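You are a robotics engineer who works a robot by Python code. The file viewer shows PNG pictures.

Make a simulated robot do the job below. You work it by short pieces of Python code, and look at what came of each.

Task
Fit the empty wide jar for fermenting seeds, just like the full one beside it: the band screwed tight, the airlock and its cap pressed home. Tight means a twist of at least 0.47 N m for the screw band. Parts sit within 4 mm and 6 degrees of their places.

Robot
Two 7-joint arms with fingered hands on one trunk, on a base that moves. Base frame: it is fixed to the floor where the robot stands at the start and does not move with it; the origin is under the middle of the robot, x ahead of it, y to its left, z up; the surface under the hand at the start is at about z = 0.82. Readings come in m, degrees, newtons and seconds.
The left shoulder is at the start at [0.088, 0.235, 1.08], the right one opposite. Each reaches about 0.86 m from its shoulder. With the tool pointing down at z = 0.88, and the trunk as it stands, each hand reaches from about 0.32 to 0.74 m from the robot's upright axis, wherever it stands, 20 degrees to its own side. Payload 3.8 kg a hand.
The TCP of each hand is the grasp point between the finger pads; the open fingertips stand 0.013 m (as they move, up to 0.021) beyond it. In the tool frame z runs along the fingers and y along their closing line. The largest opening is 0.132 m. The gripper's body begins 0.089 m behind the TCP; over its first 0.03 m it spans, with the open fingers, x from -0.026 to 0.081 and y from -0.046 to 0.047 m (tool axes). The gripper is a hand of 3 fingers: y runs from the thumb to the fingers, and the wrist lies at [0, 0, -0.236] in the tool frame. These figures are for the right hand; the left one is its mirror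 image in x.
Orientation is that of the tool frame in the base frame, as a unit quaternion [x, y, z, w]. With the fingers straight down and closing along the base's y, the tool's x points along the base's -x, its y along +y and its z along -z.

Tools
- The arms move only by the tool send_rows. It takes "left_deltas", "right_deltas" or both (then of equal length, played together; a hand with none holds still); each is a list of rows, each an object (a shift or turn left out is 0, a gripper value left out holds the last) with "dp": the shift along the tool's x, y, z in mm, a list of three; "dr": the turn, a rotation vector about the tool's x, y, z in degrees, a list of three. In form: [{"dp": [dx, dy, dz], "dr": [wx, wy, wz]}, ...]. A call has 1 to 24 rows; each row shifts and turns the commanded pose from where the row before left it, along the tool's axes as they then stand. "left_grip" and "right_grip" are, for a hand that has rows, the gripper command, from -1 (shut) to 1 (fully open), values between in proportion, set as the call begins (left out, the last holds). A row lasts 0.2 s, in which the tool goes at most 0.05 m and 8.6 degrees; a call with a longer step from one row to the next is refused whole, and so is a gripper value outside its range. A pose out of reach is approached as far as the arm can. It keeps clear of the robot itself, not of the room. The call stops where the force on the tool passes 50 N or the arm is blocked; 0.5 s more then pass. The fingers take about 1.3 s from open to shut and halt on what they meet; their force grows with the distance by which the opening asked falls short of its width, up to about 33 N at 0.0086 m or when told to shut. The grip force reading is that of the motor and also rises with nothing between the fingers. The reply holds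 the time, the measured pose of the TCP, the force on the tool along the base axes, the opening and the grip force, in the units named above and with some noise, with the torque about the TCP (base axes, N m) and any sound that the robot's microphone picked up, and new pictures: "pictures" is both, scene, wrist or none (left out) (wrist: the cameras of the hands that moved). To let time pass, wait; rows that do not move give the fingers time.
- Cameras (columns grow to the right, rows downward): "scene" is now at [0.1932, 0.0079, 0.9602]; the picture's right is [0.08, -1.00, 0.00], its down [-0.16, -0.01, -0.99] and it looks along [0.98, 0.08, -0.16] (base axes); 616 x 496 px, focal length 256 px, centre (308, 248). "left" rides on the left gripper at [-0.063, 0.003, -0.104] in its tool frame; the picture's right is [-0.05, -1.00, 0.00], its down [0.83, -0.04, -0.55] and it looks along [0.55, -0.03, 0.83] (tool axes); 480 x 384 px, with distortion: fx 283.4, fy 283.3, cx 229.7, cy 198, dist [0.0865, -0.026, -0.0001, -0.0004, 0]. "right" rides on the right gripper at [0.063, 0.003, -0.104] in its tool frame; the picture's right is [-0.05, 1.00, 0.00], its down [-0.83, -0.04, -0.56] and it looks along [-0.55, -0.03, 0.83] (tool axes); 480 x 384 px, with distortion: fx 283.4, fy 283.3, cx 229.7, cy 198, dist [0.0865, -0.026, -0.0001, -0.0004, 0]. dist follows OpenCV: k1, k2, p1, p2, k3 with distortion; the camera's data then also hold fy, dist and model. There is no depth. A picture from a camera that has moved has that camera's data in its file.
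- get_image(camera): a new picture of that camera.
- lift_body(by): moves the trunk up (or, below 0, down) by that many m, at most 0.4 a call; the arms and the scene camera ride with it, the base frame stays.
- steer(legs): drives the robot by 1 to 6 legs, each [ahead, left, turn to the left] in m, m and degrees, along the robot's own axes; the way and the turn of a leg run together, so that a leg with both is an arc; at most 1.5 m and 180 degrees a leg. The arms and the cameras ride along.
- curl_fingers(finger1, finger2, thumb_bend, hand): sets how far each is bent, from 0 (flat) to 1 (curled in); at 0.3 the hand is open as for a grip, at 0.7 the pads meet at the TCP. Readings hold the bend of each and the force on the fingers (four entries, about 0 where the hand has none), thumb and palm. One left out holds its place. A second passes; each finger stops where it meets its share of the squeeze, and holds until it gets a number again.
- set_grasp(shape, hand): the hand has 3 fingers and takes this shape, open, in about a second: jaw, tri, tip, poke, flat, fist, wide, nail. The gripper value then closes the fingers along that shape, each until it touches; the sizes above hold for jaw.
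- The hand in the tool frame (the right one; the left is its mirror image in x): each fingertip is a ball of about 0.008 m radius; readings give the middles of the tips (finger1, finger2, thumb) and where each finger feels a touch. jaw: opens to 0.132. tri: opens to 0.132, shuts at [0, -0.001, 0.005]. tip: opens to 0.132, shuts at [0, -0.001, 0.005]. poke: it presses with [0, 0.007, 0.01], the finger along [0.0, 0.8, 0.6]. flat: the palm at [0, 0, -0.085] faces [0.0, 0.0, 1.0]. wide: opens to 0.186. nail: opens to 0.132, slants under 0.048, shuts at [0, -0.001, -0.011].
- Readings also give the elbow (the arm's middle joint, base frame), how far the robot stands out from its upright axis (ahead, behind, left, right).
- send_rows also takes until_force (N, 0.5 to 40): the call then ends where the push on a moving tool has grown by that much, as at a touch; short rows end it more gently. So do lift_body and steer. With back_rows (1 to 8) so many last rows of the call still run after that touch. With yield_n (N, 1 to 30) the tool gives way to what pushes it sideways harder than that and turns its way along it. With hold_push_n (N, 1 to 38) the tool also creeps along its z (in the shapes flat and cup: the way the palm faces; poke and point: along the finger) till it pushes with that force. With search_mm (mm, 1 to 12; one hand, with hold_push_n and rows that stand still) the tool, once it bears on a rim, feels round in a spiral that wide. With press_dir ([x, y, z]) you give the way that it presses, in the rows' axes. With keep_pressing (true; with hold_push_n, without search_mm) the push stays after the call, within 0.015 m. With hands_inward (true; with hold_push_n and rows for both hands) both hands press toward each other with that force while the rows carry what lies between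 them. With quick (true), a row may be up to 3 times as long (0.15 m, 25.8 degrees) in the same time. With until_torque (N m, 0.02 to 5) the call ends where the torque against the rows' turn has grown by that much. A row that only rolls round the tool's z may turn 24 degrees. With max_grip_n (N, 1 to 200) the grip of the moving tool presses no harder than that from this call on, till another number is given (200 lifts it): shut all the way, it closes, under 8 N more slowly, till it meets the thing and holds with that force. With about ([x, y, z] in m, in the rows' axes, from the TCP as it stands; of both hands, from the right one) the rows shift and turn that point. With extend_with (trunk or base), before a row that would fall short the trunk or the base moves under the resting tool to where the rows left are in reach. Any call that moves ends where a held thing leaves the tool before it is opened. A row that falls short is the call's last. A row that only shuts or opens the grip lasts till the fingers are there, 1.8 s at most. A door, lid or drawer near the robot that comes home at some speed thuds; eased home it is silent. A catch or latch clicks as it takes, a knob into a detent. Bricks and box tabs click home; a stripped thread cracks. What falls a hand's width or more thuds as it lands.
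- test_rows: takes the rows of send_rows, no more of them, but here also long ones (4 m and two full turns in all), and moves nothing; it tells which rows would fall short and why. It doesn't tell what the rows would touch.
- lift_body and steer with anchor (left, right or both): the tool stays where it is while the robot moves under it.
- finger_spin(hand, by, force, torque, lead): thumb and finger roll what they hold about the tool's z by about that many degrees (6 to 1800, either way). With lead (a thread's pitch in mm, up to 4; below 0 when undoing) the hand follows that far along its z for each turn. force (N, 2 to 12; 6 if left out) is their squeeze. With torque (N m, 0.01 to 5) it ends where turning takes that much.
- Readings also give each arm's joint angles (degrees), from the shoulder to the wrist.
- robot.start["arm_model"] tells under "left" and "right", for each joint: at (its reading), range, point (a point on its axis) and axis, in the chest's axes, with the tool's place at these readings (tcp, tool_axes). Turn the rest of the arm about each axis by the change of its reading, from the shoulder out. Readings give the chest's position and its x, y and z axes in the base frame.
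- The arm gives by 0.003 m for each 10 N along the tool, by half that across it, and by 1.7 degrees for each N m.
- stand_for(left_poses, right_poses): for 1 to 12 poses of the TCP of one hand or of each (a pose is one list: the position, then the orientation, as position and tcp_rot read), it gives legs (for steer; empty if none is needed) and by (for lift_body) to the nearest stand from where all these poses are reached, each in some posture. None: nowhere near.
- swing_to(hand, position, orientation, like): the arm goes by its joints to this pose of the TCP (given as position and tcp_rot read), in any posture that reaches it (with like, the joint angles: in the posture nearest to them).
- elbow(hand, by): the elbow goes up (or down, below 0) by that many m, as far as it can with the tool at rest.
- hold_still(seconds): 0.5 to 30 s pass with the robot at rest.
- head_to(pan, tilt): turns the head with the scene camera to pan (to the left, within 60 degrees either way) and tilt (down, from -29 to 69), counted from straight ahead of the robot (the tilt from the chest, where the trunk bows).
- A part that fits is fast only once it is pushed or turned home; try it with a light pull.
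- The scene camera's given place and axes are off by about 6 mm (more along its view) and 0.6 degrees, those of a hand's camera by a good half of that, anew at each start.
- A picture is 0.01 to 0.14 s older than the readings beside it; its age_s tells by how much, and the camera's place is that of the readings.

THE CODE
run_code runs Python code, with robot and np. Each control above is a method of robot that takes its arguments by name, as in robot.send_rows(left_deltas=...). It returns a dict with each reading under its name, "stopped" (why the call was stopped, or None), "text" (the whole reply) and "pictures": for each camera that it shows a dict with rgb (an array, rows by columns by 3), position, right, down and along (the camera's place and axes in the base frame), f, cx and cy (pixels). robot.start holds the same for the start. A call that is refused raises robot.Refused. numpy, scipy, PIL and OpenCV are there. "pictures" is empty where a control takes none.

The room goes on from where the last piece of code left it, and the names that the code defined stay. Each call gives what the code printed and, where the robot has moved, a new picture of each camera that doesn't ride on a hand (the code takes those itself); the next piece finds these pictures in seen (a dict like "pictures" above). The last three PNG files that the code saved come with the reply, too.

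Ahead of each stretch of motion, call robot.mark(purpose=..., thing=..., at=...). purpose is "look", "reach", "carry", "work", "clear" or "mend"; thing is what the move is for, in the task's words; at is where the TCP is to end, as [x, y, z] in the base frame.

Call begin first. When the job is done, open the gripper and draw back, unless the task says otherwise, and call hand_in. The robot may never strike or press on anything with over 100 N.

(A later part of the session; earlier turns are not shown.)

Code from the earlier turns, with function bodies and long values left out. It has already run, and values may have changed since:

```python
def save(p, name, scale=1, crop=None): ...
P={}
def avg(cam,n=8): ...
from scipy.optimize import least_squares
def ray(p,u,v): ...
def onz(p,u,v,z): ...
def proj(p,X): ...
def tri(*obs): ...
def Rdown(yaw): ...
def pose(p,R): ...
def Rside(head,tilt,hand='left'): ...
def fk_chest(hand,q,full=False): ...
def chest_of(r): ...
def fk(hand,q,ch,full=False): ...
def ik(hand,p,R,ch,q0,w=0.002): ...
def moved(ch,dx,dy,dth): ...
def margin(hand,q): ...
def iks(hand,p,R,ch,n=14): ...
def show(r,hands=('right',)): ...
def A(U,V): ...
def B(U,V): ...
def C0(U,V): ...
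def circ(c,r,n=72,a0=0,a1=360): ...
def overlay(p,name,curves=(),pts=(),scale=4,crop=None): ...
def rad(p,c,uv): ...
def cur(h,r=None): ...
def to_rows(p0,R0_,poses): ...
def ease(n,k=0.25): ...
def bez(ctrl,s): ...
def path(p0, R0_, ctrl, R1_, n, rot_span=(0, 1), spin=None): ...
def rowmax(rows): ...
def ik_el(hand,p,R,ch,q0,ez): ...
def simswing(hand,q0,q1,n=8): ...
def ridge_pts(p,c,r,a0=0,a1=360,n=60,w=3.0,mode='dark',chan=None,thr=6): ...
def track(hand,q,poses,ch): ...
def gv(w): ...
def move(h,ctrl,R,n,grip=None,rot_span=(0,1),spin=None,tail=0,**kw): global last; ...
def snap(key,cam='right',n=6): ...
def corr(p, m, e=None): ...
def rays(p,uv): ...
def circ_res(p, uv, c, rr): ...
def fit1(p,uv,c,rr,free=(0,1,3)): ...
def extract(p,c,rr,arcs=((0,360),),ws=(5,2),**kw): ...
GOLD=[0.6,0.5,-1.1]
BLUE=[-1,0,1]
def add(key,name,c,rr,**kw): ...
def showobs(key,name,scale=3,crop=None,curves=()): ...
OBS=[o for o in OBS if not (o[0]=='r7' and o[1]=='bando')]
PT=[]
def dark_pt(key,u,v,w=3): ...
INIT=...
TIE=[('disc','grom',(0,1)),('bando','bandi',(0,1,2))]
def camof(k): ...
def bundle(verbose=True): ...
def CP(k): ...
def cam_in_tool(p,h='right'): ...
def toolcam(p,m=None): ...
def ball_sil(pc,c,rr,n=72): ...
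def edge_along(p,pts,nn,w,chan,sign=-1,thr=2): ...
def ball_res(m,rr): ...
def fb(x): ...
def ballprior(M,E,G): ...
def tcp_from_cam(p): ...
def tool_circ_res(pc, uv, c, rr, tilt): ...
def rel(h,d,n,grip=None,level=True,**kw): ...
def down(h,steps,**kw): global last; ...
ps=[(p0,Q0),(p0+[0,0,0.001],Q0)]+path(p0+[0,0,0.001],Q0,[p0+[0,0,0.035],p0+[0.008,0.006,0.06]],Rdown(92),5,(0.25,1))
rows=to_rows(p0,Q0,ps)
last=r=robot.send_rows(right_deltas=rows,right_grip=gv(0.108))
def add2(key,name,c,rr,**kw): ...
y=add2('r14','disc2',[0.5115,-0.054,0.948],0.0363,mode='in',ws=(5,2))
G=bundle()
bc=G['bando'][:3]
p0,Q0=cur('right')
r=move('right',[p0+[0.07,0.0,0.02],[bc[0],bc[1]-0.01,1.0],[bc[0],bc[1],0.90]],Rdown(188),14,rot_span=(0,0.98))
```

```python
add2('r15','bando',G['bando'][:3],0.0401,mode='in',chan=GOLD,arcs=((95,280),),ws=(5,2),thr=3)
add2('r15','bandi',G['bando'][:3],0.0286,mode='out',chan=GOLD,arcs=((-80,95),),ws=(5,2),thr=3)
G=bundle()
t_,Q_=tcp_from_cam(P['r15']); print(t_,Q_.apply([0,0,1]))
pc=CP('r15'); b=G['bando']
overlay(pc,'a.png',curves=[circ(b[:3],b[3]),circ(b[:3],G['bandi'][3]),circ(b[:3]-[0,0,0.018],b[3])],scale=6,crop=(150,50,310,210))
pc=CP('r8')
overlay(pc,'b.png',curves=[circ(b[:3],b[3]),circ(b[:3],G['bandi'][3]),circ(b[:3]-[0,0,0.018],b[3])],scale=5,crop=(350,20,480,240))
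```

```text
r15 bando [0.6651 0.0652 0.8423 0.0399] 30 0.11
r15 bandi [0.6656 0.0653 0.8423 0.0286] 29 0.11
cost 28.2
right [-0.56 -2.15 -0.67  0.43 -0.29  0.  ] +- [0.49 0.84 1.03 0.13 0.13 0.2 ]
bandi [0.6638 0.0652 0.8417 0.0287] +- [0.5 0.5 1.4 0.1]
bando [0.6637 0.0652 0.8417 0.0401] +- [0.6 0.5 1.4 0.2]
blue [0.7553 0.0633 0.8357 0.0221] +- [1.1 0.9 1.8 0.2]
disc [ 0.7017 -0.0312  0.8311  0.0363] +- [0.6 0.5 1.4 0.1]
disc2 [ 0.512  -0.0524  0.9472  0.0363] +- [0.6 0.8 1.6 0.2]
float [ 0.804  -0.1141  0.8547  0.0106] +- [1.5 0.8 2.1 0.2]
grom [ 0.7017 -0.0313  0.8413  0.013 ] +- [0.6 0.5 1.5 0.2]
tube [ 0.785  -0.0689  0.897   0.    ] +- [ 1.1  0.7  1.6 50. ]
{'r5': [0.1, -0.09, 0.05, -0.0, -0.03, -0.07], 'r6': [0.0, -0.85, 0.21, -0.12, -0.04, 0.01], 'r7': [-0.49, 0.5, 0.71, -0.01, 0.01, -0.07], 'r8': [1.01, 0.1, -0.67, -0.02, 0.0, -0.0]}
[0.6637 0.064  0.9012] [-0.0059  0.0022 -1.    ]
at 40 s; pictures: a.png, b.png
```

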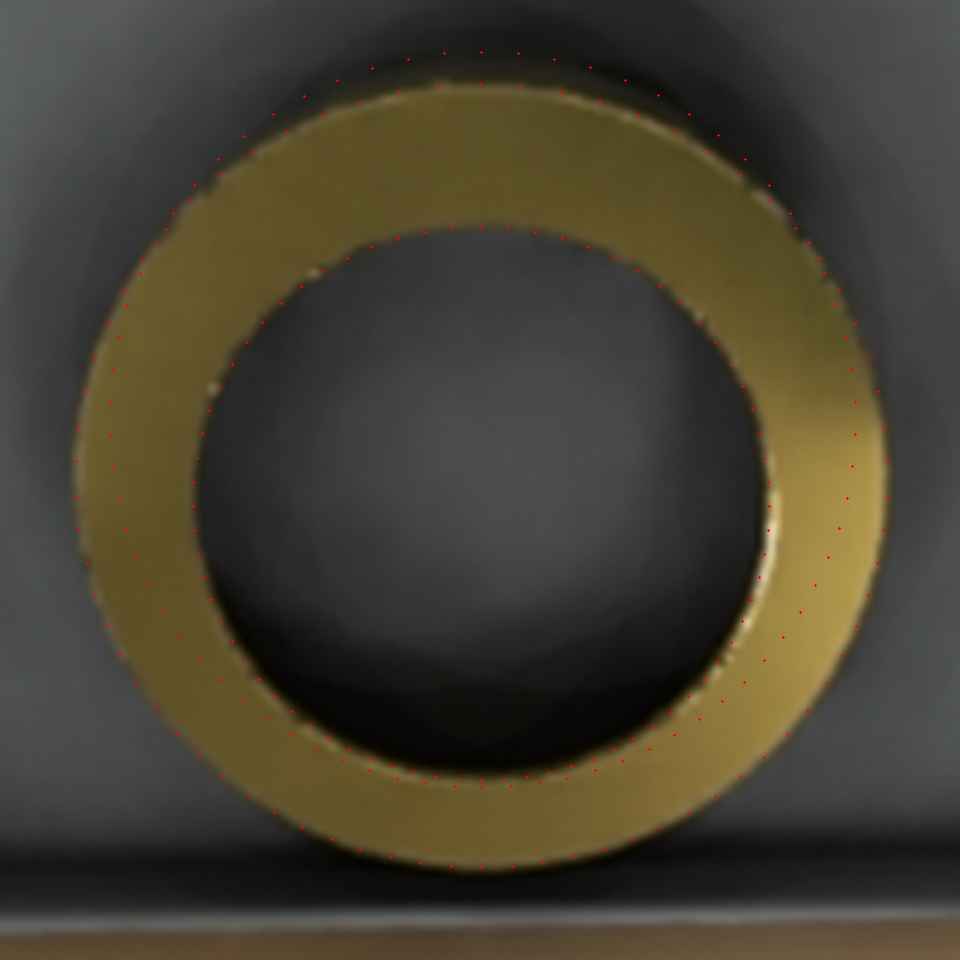

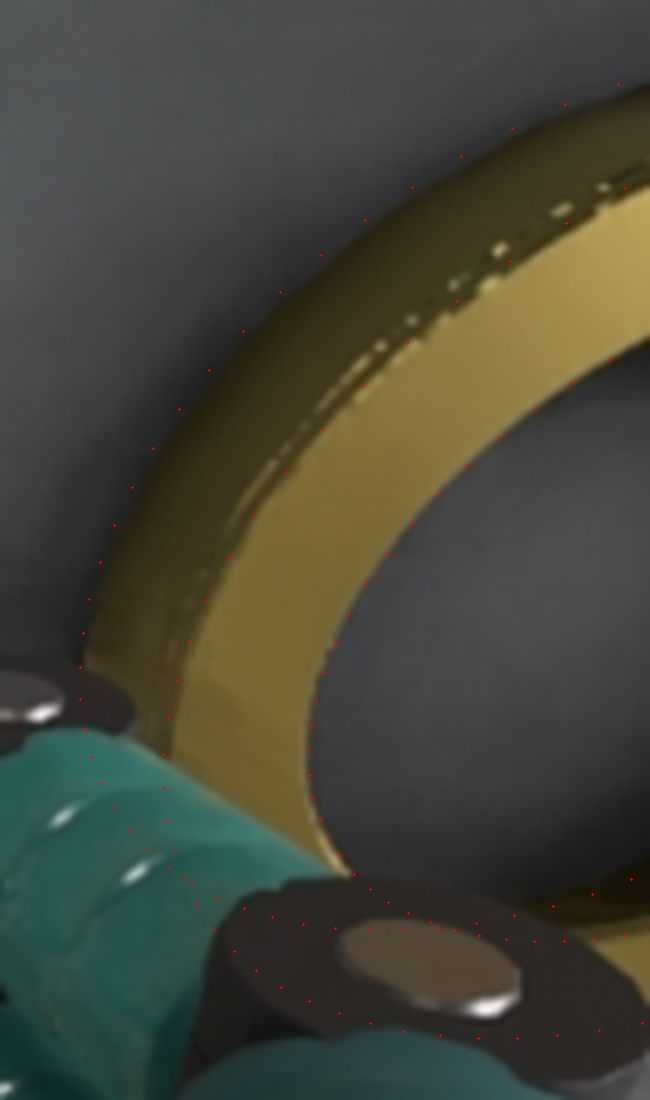

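```python
p0,Q0=cur('right'); est=(p0+t_)/2
d=np.array([0.6638,0.0652,0.8418])-est
r=move('right',[p0+d*[1,1,0.6],p0+d],Rdown(188),5)
show(r)
snap('r16',n=4)
if abs(r['right_force'][2])<4:
    last=r=robot.send_rows(right_deltas=[{}],right_grip=-1,max_grip_n=25)
    show(r)
snap('r17'); save(P['r16'],'a.png',2); save(P['r17'],'b.png',2.5)
```

```text
t 41.1 stopped: None
right p [0.6621, 0.0638, 0.8399] z [ 0.006  0.    -1.   ] yaw -172.1 F [-0.2, 0.3, 0.1] T [0.02, 0.0, -0.02]
   w 0.1076 gf 0.2 ff [0.0, 0.0, 0.0, 0.0, 0.0, 0.0] tips [[0.0122, 0.0625, 0.0052], [-0.012, 0.0625, 0.0056], [0.0003, -0.0631, 0.0043]] q [113.1, 49.7, -78.9, 90.1, -86.1, 85.4, -22.8]
    left_touch : [[-0.0119, 0.0423, 0.0058], [0.011, 0.042, 0.0058], [0.0003, -0.0383, 0.0051]]
    right joints allow a turn about the tool's z of : [190.0, -150.0]
t 43.1 stopped: None
right p [0.6623, 0.0657, 0.842] z [ 0.008  0.003 -1.   ] yaw -172.1 F [-0.6, -0.4, 1.6] T [0.01, -0.02, 0.03]
   w 0.0705 gf 25.4 ff [12.0, 11.7, 0.0, 0.1, 23.6, 0.1] tips [[0.0124, 0.0407, 0.0053], [-0.0123, 0.0413, 0.005], [-0.0003, -0.0479, 0.005]] q [113.2, 49.8, -78.9, 90.1, -86.1, 85.4, -22.7]
    left_mean force : [-0.04, -0.32, 0.7]
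    left_touch : [[-0.0119, 0.0414, 0.0071], [0.0108, 0.0418, 0.0063], [-0.0004, -0.0392, 0.0056]]
    right_mean force : [-0.08, 0.04, -0.09]
    right_touch : [[0.0097, 0.0356, 0.0054], [-0.0104, 0.0363, 0.0047], [0.0, -0.0418, 0.0041]]
    right joints allow a turn about the tool's z of : [190.0, -150.0]
at 43 s; pictures: scene, a.png, b.png
```

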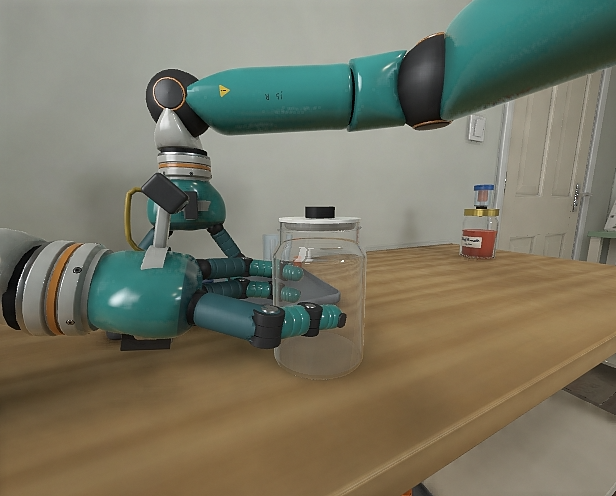

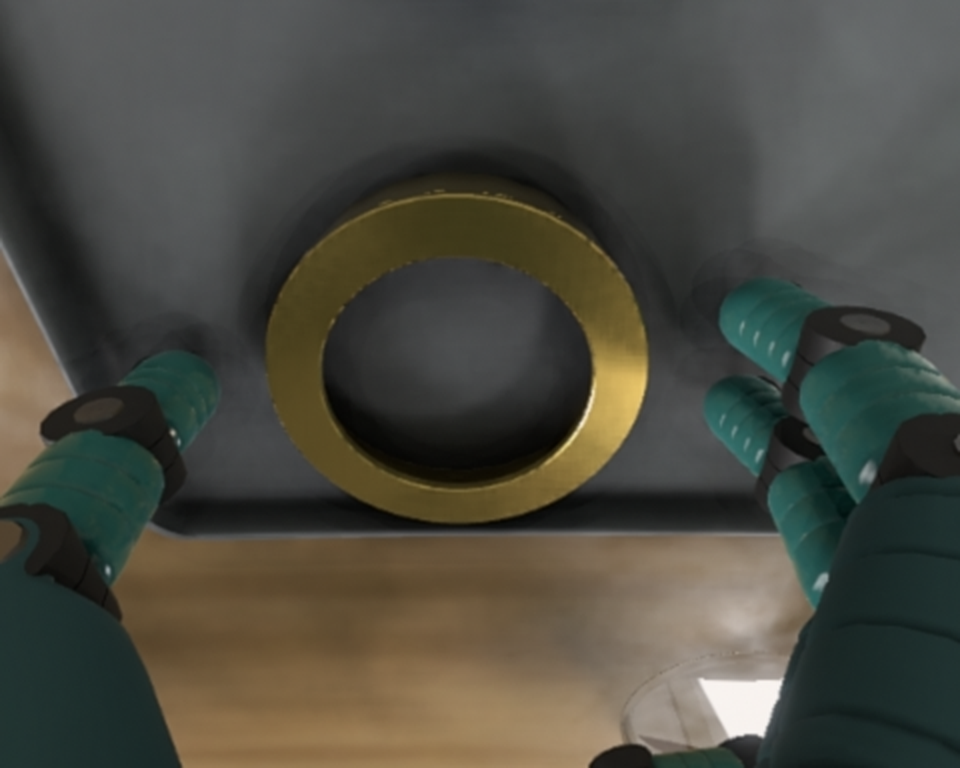

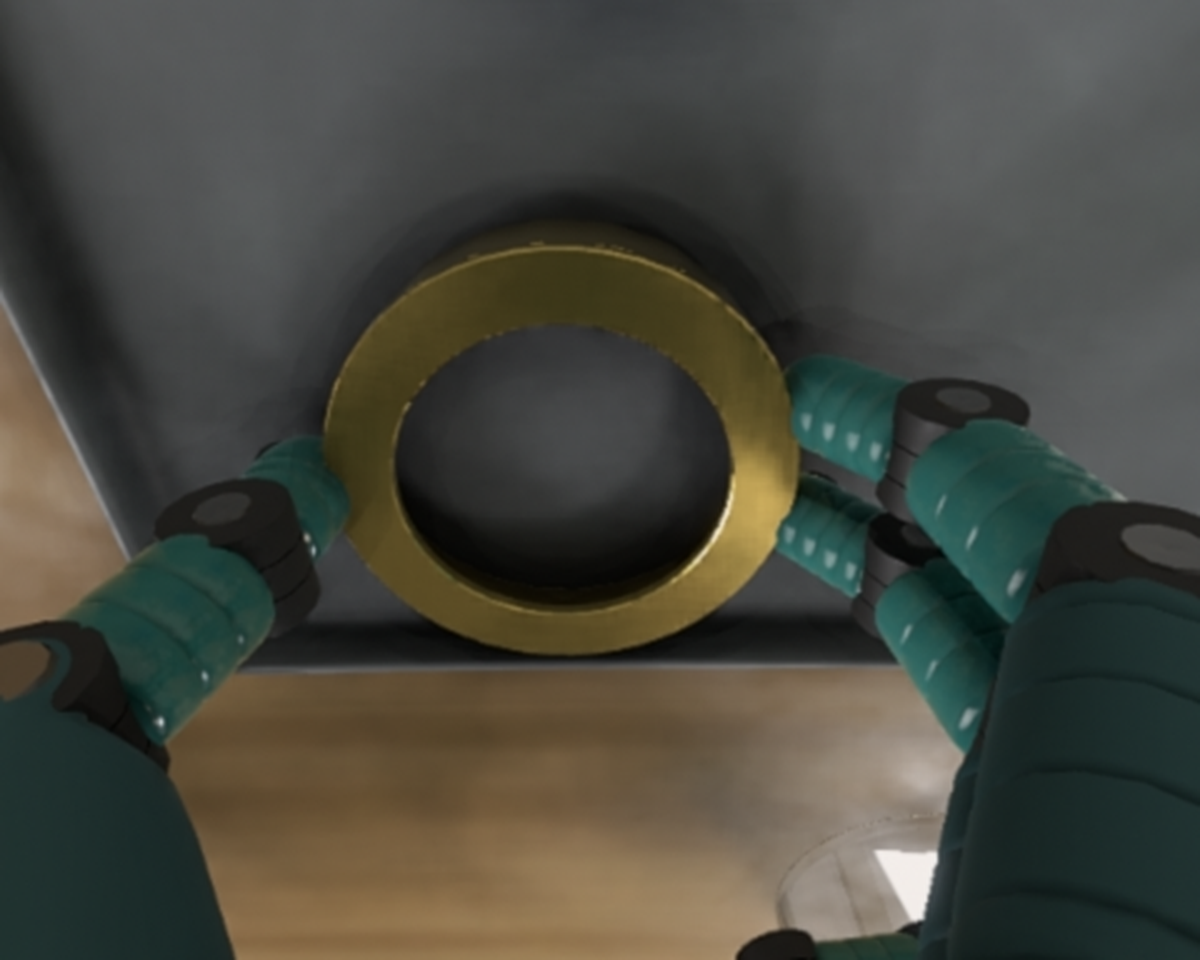

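```python
def band_in_tool(k):
    pt=toolcam(P[k])
    uo,y,res=extract(pt,[0,-0.0025,-0.001],0.0401,arcs=((110,250),),ws=(6,2),mode='in',chan=GOLD,thr=3)
    ui,y2,res=extract(pt,[0,-0.0025,-0.001],0.0287,arcs=((-75,75),),ws=(6,2),mode='out',chan=GOLD,thr=3)
    s=least_squares(lambda x:np.r_[tool_circ_res(pt,uo,x[:3]/1000,0.0401,[0,0]),tool_circ_res(pt,ui,x[:3]/1000,0.0287,[0,0])],[0,-2,-1],loss='soft_l1',f_scale=0.3)
    s2=least_squares(lambda x:np.r_[tool_circ_res(pt,uo,x[:3]/1000,0.0401,x[3:]),tool_circ_res(pt,ui,x[:3]/1000,0.0287,x[3:])],[0,-2,-1,0,0],loss='soft_l1',f_scale=0.3)
    print(k,'band in tool',s.x,np.std(s.fun),'with tilt',s2.x,np.std(s2.fun),len(uo),len(ui)); return s.x/1000,uo,ui
bT,uo,ui=band_in_tool('r17')
Qb=Rdown(336); JC=np.array([0.5118,-0.0532])
pB=np.r_[JC,0.993]-Qb.apply([bT[0],bT[1],0])
robot.mark(purpose="carry", thing="screw band", at=[float(pB[0]),float(pB[1]),0.952])
p0,Q0=cur('right')
ctrl=[p0+[0,0,0.10],p0+[0,-0.02,0.22],[0.60,-0.055,1.06],pB+[0,0,0.04],pB]
ps=path(p0,Q0,ctrl,Qb,22,(0.04,1.0),spin=148)
rows=to_rows(p0,Q0,ps); print(rowmax(rows)); print(np.round([p for p,_ in ps],3)[::2])
print(robot.test_rows(right_deltas=rows)['text'])
```

```text
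r17 band in tool [-0.4738 -3.0219 -0.9694] 0.24971383477566303 with tilt [-0.7478 -3.0598 -0.3192 -0.0208 -0.8211] 0.1274763316985723 23 25
(np.float64(26.1), np.float64(8.6))
[[ 0.662  0.066  0.851]
 [ 0.662  0.064  0.881]
 [ 0.66   0.058  0.924]
 [ 0.652  0.044  0.972]
 [ 0.637  0.023  1.007]
 [ 0.615 -0.     1.029]
 [ 0.587 -0.022  1.037]
 [ 0.558 -0.038  1.034]
 [ 0.532 -0.048  1.022]
 [ 0.517 -0.05   1.007]
 [ 0.513 -0.05   0.997]]
every row is in reach
right fingertips at the last pose, as now bent (base frame): [[0.52, -0.008, 0.988], [0.542, -0.018, 0.988], [0.495, -0.095, 0.989]]
at 43 s; pictures: scene
```

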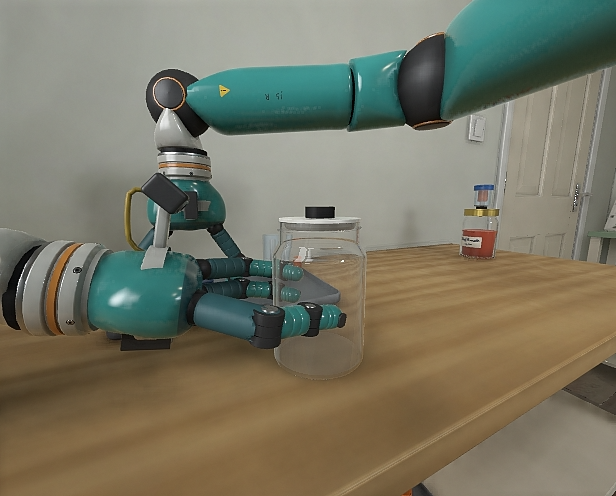

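```python
ps=path(p0,Q0,ctrl,Qb,23,(0.04,1.0),spin=148)
rows=to_rows(p0,Q0,ps); print(rowmax(rows))
last=r=robot.send_rows(right_deltas=rows)
show(r,('right','left'))
snap('r18'); snap('s18','scene'); save(P['r18'],'r.png',2.5); save(P['s18'],'s.png',6,(245,130,395,260))
```

```text
(np.float64(24.5), np.float64(8.3))
t 48.2 stopped: None
right p [0.5136, -0.0506, 0.9935] z [-0.003  0.007 -1.   ] yaw -23.9 F [-1.1, 0.0, -0.2] T [0.03, -0.01, -0.03]
   w 0.0704 gf 25.0 ff [12.8, 12.3, 0.0, 0.0, 24.6, 0.0] tips [[0.0124, 0.0407, 0.0053], [-0.0123, 0.0413, 0.005], [-0.0003, -0.0479, 0.005]] q [116.1, 75.4, -56.0, 126.6, -65.5, 101.2, -153.7]
left p [0.5077, -0.039, 0.8776] z [ 0.032 -0.984 -0.175] yaw -87.8 F [0.6, -0.8, 1.1] T [-0.06, -0.08, 0.0]
   w 0.0727 gf 33.4 ff [15.4, 16.6, 0.0, 0.0, 31.5, 0.0] tips [[-0.0128, 0.0468, 0.0053], [0.0124, 0.0463, 0.005], [0.0, -0.0444, 0.0039]] q [76.2, 41.8, -62.1, 112.3, -69.3, 22.2, -140.4]
    left_touch : [[-0.0119, 0.0414, 0.0056], [0.0101, 0.0409, 0.0061], [0.0, -0.0388, 0.0046]]
    right_touch : [[0.009, 0.0358, 0.0051], [-0.01, 0.0355, 0.0044], [0.0, -0.042, 0.0036]]
    right joints allow a turn about the tool's z of : [340.0, -20.0]
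at 48 s; pictures: scene, r.png, s.png
```

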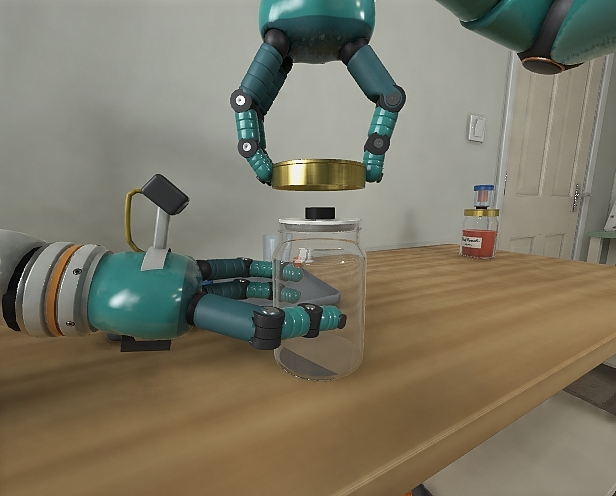

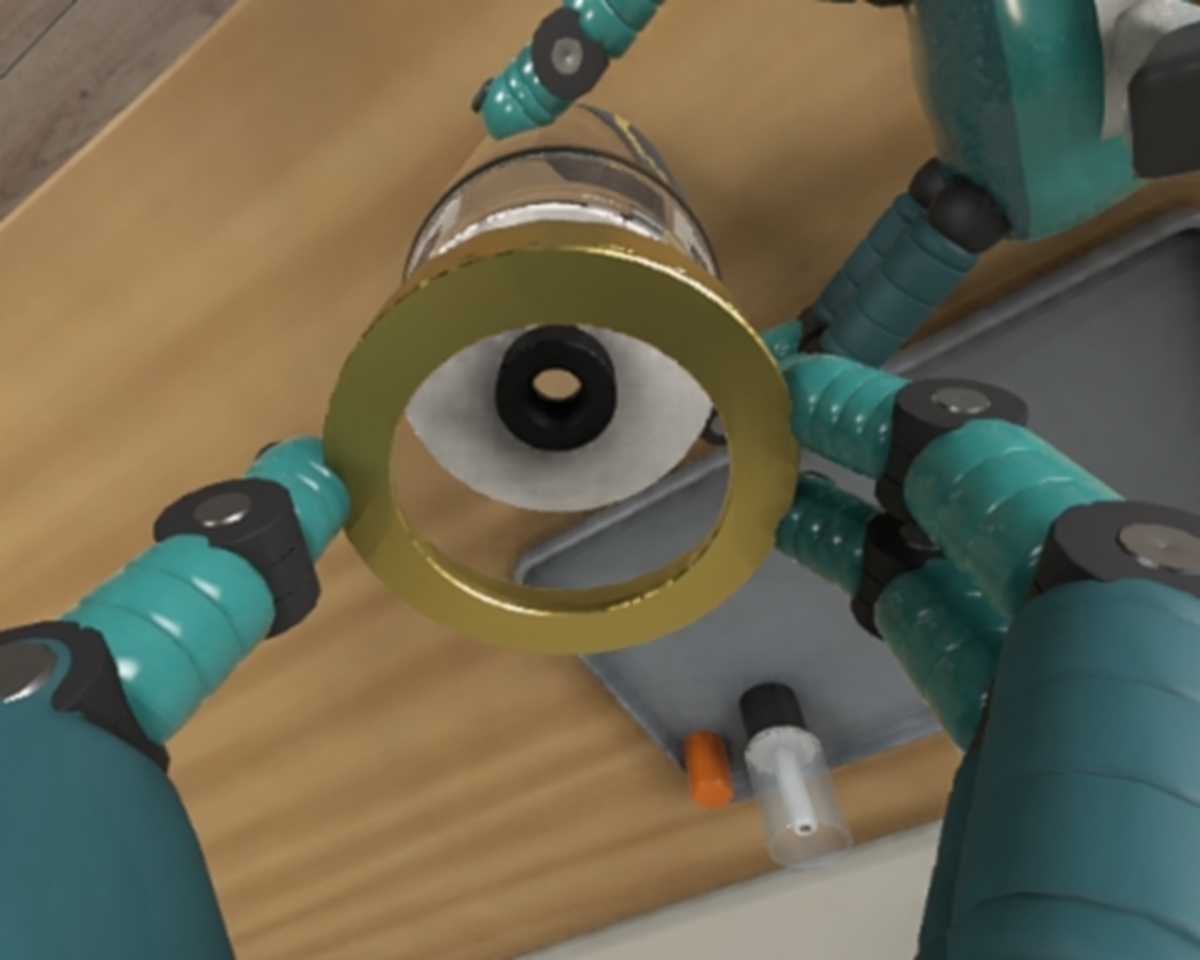

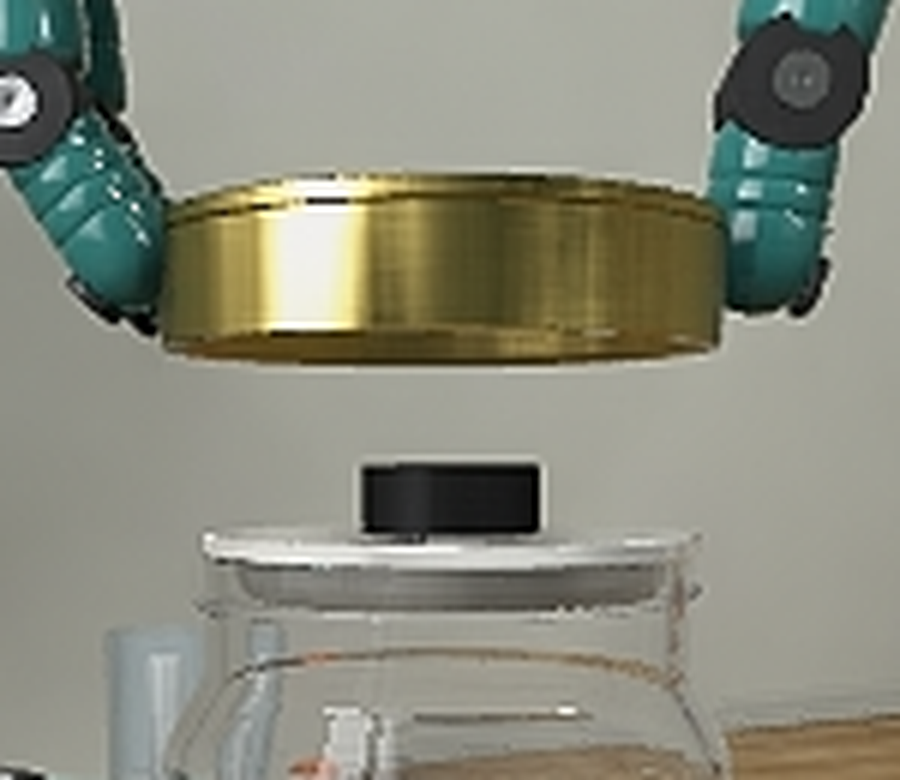

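```python
bT,uo,ui=band_in_tool('r18')
pc=CP('r18'); t_,Q_=tcp_from_cam(P['r18']); print('tcp cam',t_,Q_.apply([0,0,1]))
uv,y,res=extract(pc,[0.512,-0.053,0.9477],0.0363,arcs=((-90,35),),ws=(5,2),mode='in',thr=3); print(y,len(uv))
ug,yg,res=extract(pc,[0.512,-0.053,0.958],0.013,arcs=((-110,60),),ws=(5,2),mode='out',thr=3); print(yg,len(ug))
print('disc, z free',fit1(pc,uv,y[:3],0.0363,free=(0,1,2))[0],'z fixed',fit1(pc,uv,y[:3],0.0363,free=(0,1))[0])
print('grom',fit1(pc,ug,yg[:3],0.013,free=(0,1))[0])
print('band',t_+Q_.apply(bT))
overlay(pc,'a.png',curves=[circ(y[:3],y[3])],pts=[uv,ug,uo,ui],scale=5,crop=(120,60,330,270))
OBS.append(('r18','disc2',uv))
PT.append(('r18','tube',dark_pt('r18',805/2.5,828/2.5,2)))
```

```text
r18 band in tool [-0.3972 -3.2131 -0.842 ] 0.2346458936836547 with tilt [-0.4778 -3.2038 -0.6479  0.0817 -0.2378] 0.22867683113713844 20 22
tcp cam [ 0.5146 -0.0498  0.9923] [-0.0001  0.0033 -1.    ]
[ 0.5133 -0.0547  0.9477  0.036 ] 20
[ 0.5129 -0.0546  0.958   0.013 ] 28
disc, z free [ 0.5138 -0.055   0.9463  0.0363] z fixed [ 0.5129 -0.0546  0.9477  0.0363]
grom [ 0.5129 -0.0546  0.958   0.013 ]
band [ 0.5136 -0.0529  0.9931]
at 48 s; pictures: a.png
```

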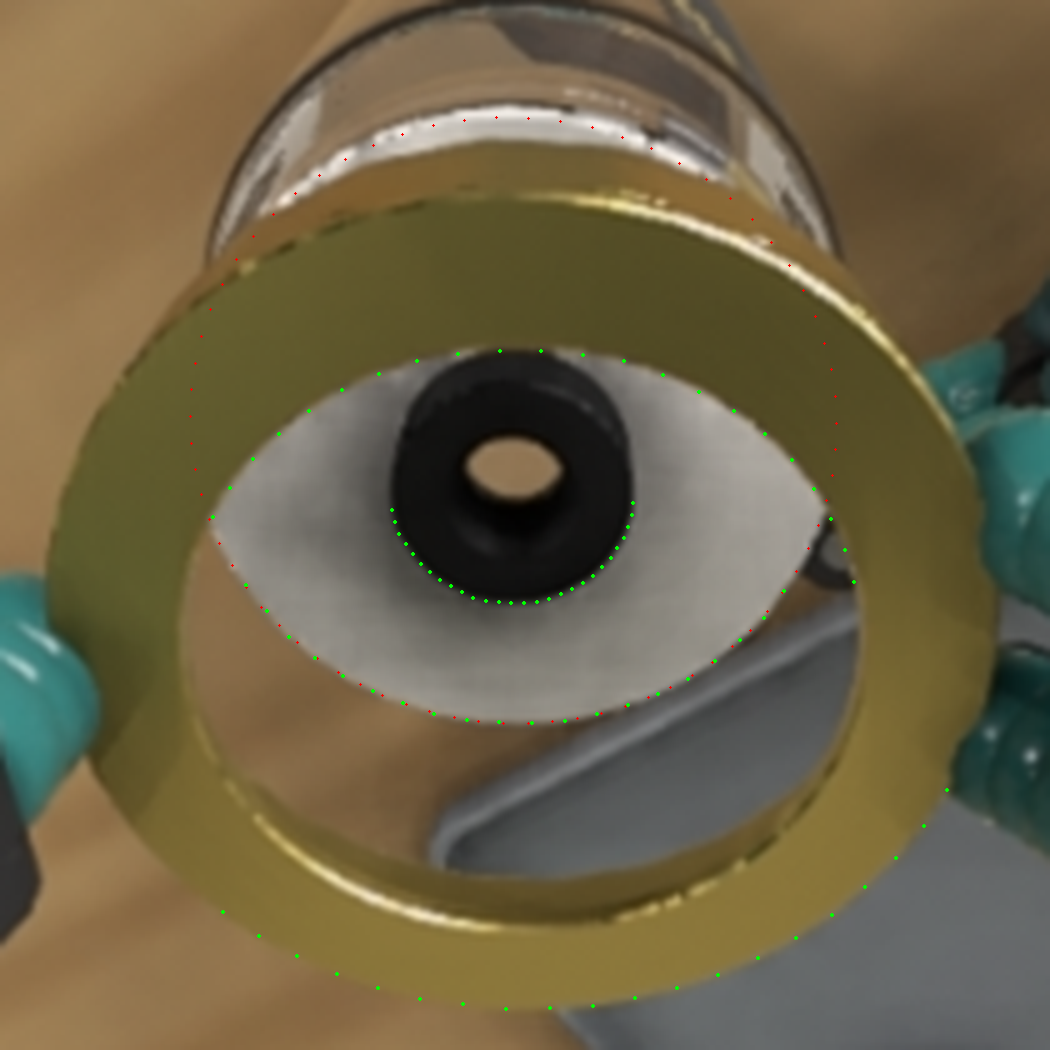

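```python
p0,Q0=cur('right')
dd=np.array([-0.0005,-0.0018,0])
r=move('right',[p0+dd+[0,0,-0.008],p0+dd+[0,0,-0.021]],Q0,3)
show(r)
snap('s19','scene',4); snap('r19','right',4)
pc=CP('r19'); t_,Q_=tcp_from_cam(P['r19'])
uv,y,res=extract(pc,[0.513,-0.0547,0.9477],0.0363,arcs=((-85,30),),ws=(4,2),mode='in',thr=3)
ug,yg,res=extract(pc,[0.513,-0.0547,0.958],0.013,arcs=((-110,60),),ws=(4,2),mode='out',thr=3)
print('disc',y,'grom',yg,'band',t_+Q_.apply(bT))
err=(yg[:2]-(t_+Q_.apply(bT))[:2]); print(err)
if np.linalg.norm(err)<0.0013:
    r=down('right',[3,3,3,2,2,2,2,1.5,1.5,1,1,1,1,1],until_force=4)
    show(r,('right','left'))
snap('s20','scene'); snap('r20')
save(P['s19'],'a.png',6,(245,160,395,260)); save(P['s20'],'b.png',6,(245,160,395,260)); save(P['r20'],'c.png',2.5)
```

```text
t 49.3 stopped: None
right p [0.5132, -0.0544, 0.9711] z [-0.003  0.005 -1.   ] yaw -23.9 F [-0.2, 0.3, 0.9] T [-0.01, -0.03, 0.03]
   w 0.0704 gf 24.6 ff [12.8, 12.3, 0.1, 0.0, 24.6, 0.0] tips [[0.0124, 0.0407, 0.0053], [-0.0123, 0.0413, 0.005], [-0.0003, -0.0479, 0.005]] q [113.3, 76.0, -56.6, 128.5, -68.0, 99.3, -153.8]
    left_touch : [[-0.0127, 0.0412, 0.006], [0.0107, 0.0407, 0.0061], [-0.0001, -0.038, 0.0056]]
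    right_touch : [[0.0091, 0.0363, 0.0054], [-0.0105, 0.0358, 0.0053], [0.0005, -0.0425, 0.0042]]
    right joints allow a turn about the tool's z of : [330.0, -20.0]
disc [ 0.5058 -0.0541  0.9477  0.0432] grom [ 0.5124 -0.0557  0.958   0.0133] band [ 0.5131 -0.0568  0.9732]
[-0.0007  0.001 ]
t 51.1 stopped: stopped in row 7 (right hand): the force on the tool changed by as much as was asked; the commanded pose now lies on the row's line, as far along as the tool got
right p [0.5142, -0.0516, 0.9588] z [-0.003  0.007 -1.   ] yaw -23.9 F [-2.1, 0.8, -0.9] T [0.01, 0.03, -0.01]
   w 0.0704 gf 25.3 ff [13.4, 12.5, 0.1, 0.1, 25.0, 0.0] tips [[0.0124, 0.0407, 0.0053], [-0.0123, 0.0413, 0.005], [-0.0003, -0.0479, 0.005]] q [111.6, 75.7, -57.0, 129.5, -69.8, 98.2, -153.4]
left p [0.508, -0.0391, 0.8778] z [ 0.031 -0.984 -0.173] yaw -87.1 F [2.2, -0.8, 0.3] T [0.0, 0.02, 0.03]
   w 0.0726 gf 33.1 ff [16.1, 16.7, 0.0, 0.1, 30.5, 0.0] tips [[-0.0128, 0.0468, 0.0053], [0.0124, 0.0463, 0.005], [0.0, -0.0444, 0.0039]] q [76.4, 41.9, -62.2, 112.3, -69.3, 22.1, -140.2]
    left_touch : [[-0.0121, 0.0426, 0.0057], [0.0112, 0.041, 0.0056], [-0.0002, -0.0388, 0.0051]]
    right_touch : [[0.0101, 0.0354, 0.0045], [-0.0099, 0.0362, 0.0042], [0.0007, -0.042, 0.0037]]
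    right joints allow a turn about the tool's z of : [330.0, -20.0]
    stopped in row 7 (right hand) : the force on the tool changed by as much as was asked; the commanded pose now lies on the row's line, as far along as the tool got
at 51 s; pictures: scene, a.png, b.png, c.png
```

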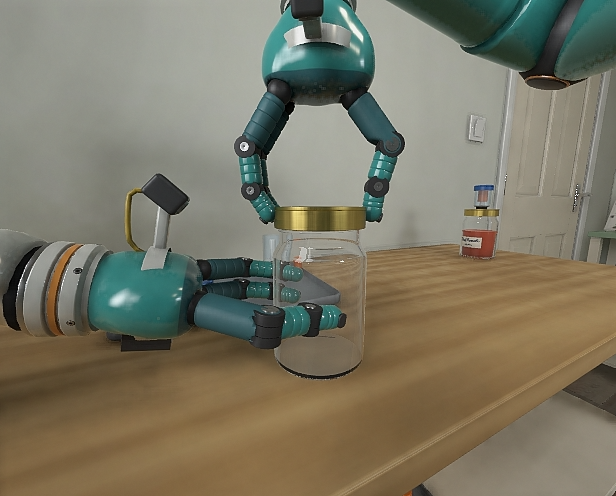

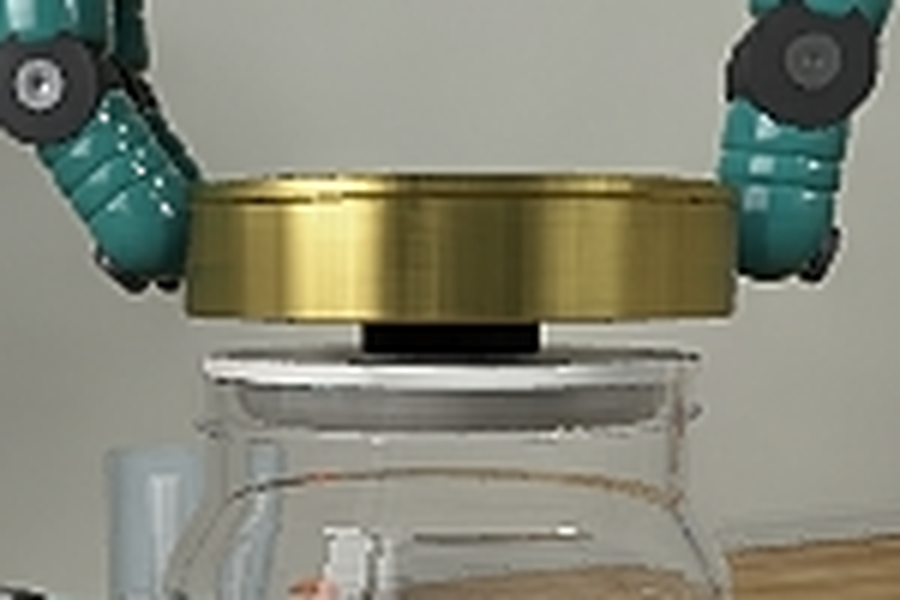

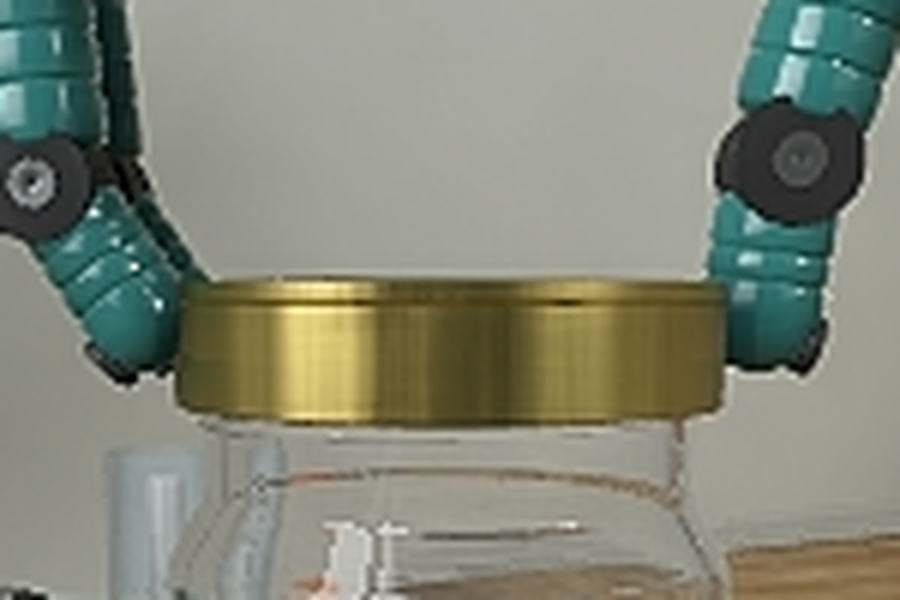

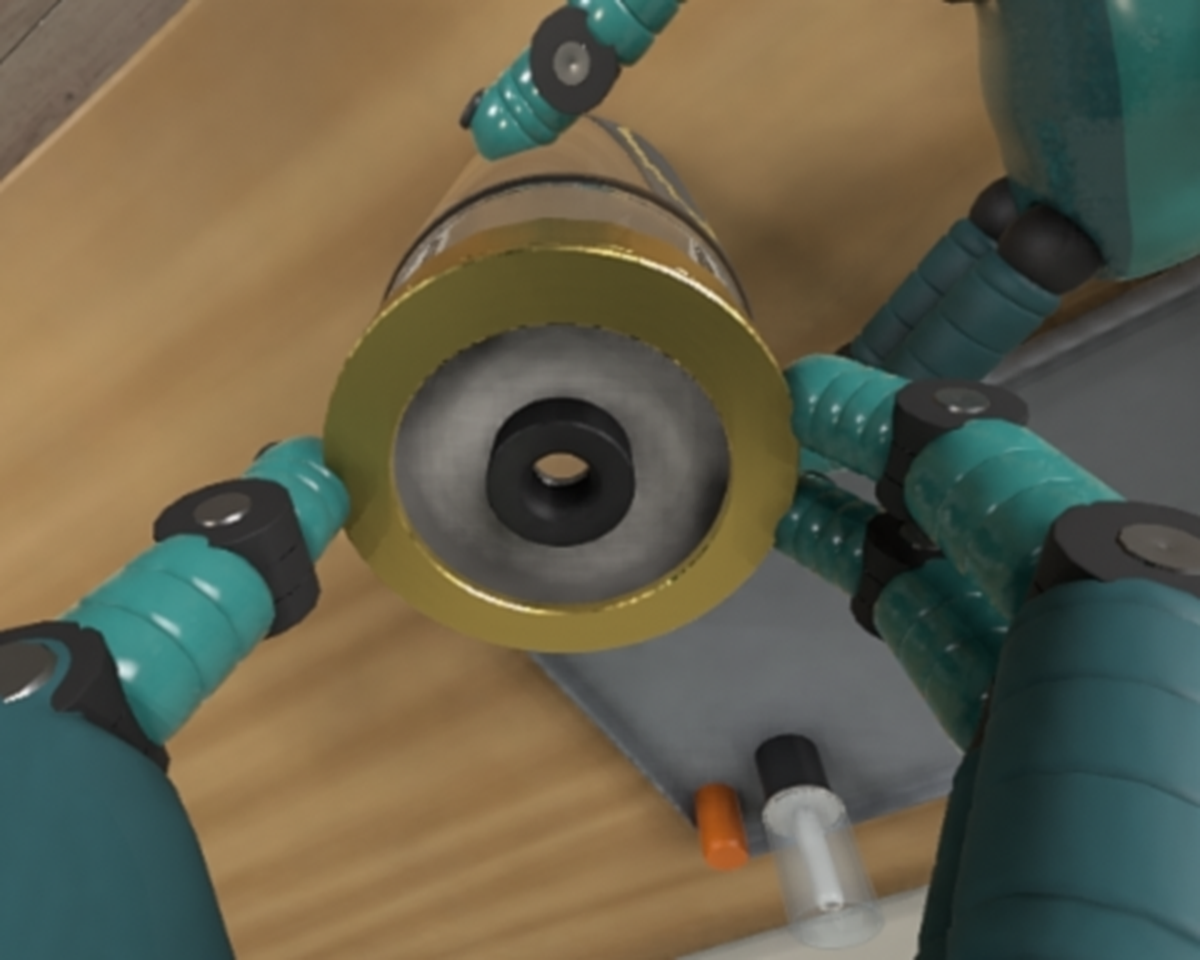

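```python
robot.mark(purpose="work", thing="screw band", at=[0.513,-0.054,0.951])
p0,Q0=cur('right')
rows=[{'dp':Q0.inv().apply([-0.4,0.1,0]).tolist(),'dr':[0,0,4]}]+[{'dr':[0,0,8.3]}]*19
ab=[float(bT[0]),float(bT[1]),0.0]
try:
    last=r=robot.send_rows(right_deltas=rows,about=ab,hold_push_n=6,until_torque=0.25)
    show(r,('right','left'))
except robot.Refused as e: print('refused',e)
snap('s21','scene'); snap('r21')
save(P['s21'],'b.png',6,(245,160,395,260)); save(P['r21'],'c.png',2)
```

```text
t 55.6 stopped: None
right p [0.5122, -0.0573, 0.955] z [ 0.     0.004 -1.   ] yaw 174.7 F [-2.5, 1.1, 4.6] T [-0.11, 0.03, 0.1]
   w 0.0705 gf 25.0 ff [13.3, 13.1, 0.0, 0.1, 26.8, 0.0] tips [[0.0124, 0.0407, 0.0053], [-0.0123, 0.0413, 0.005], [-0.0003, -0.0479, 0.005]] q [117.0, 78.8, -64.8, 130.7, -69.1, 93.8, 6.1]
left p [0.5082, -0.0394, 0.8779] z [ 0.033 -0.984 -0.175] yaw -87.1 F [3.0, -1.4, 0.5] T [0.03, 0.02, -0.05]
   w 0.0726 gf 33.8 ff [16.6, 16.7, 0.0, 0.0, 30.5, 0.0] tips [[-0.0128, 0.0468, 0.0053], [0.0124, 0.0463, 0.005], [0.0, -0.0444, 0.0039]] q [76.4, 41.7, -62.1, 112.1, -69.2, 22.3, -140.3]
    left_touch : [[-0.0122, 0.0423, 0.0061], [0.0107, 0.0426, 0.0062], [0.0008, -0.0392, 0.0051]]
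    right_touch : [[0.009, 0.0357, 0.0048], [-0.0103, 0.0352, 0.0049], [-0.0005, -0.0437, 0.0024]]
    right joints allow a turn about the tool's z of : [170.0, -180.0]
at 56 s; pictures: scene, b.png, c.png
```

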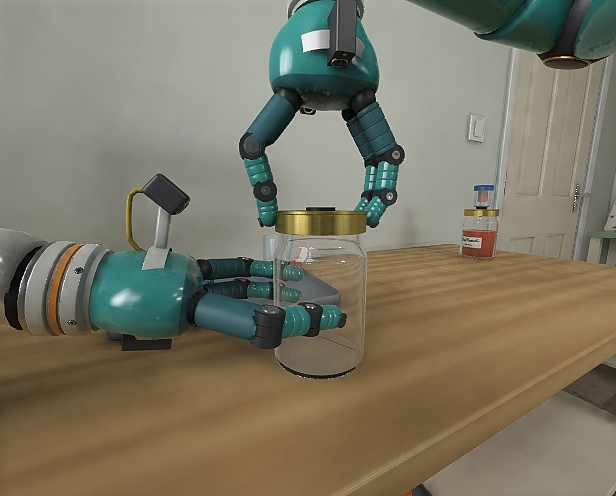

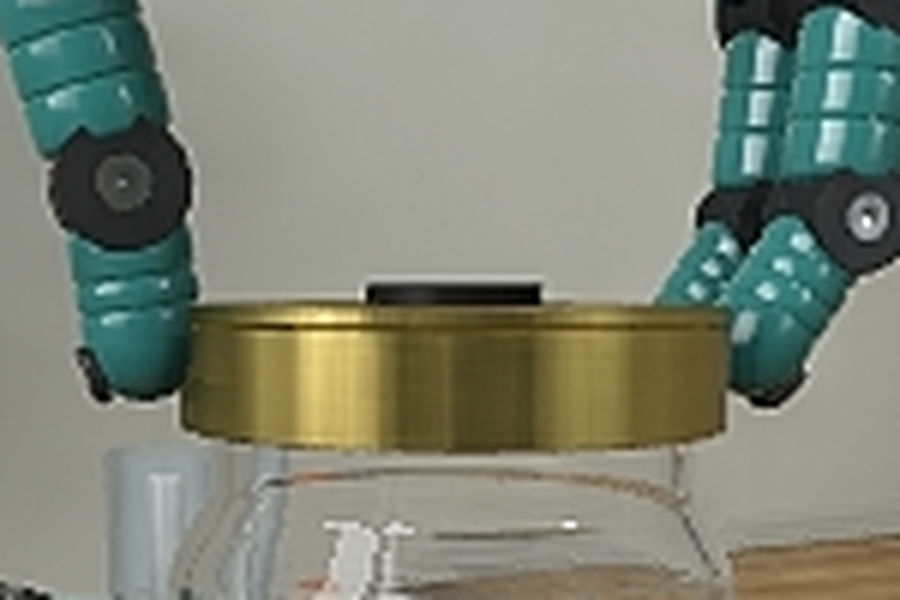

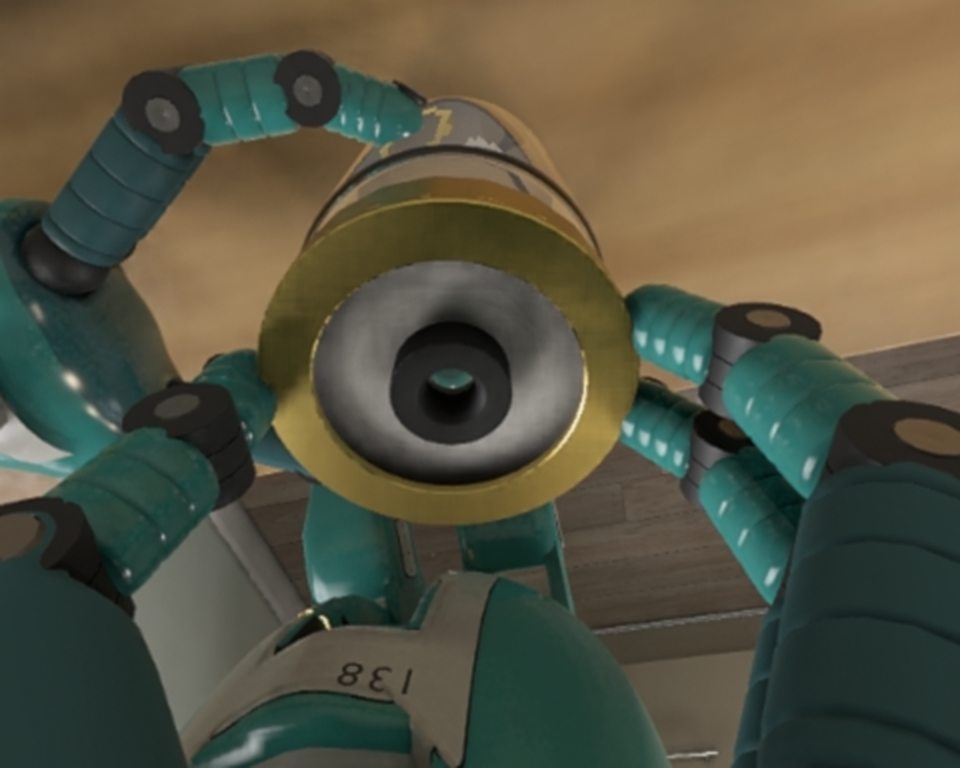

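```python
p0,Q0=cur('right')
rows=[{'dp':Q0.inv().apply([-0.4,0.15,0]).tolist(),'dr':[0,0,5]}]+[{'dr':[0,0,8.2]}]*19
last=r=robot.send_rows(right_deltas=rows,about=ab,hold_push_n=6,until_torque=0.25)
show(r,('right','left'))
snap('s22','scene'); snap('r22')
save(P['s22'],'b.png',6,(245,160,395,260)); save(P['r22'],'c.png',2)
```

```text
t 60.1 stopped: None
right p [0.5105, -0.0519, 0.9531] z [-0.001  0.006 -1.   ] yaw 14.0 F [-0.4, 1.2, 4.2] T [0.02, -0.03, 0.07]
   w 0.0703 gf 25.5 ff [14.4, 13.6, 0.1, 0.0, 25.7, 0.0] tips [[0.0124, 0.0407, 0.0053], [-0.0123, 0.0413, 0.005], [-0.0003, -0.0479, 0.005]] q [123.6, 79.1, -73.1, 130.8, -68.4, 89.7, 166.3]
left p [0.5081, -0.0394, 0.8776] z [ 0.033 -0.984 -0.172] yaw -88.1 F [0.9, -0.7, -1.5] T [-0.05, -0.08, -0.07]
   w 0.0726 gf 33.0 ff [16.1, 16.4, 0.0, 0.0, 30.9, 0.1] tips [[-0.0128, 0.0468, 0.0053], [0.0124, 0.0463, 0.005], [0.0, -0.0444, 0.0039]] q [76.3, 41.7, -62.0, 112.1, -69.2, 22.4, -140.5]
    left_touch : [[-0.0124, 0.0414, 0.0055], [0.0114, 0.0427, 0.0056], [0.0004, -0.0388, 0.0046]]
    right_touch : [[0.0098, 0.0361, 0.0045], [-0.0102, 0.035, 0.0049], [-0.0001, -0.0421, 0.0029]]
    right joints allow a turn about the tool's z of : [0.0, -340.0]
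at 60 s; pictures: scene, b.png, c.png
```

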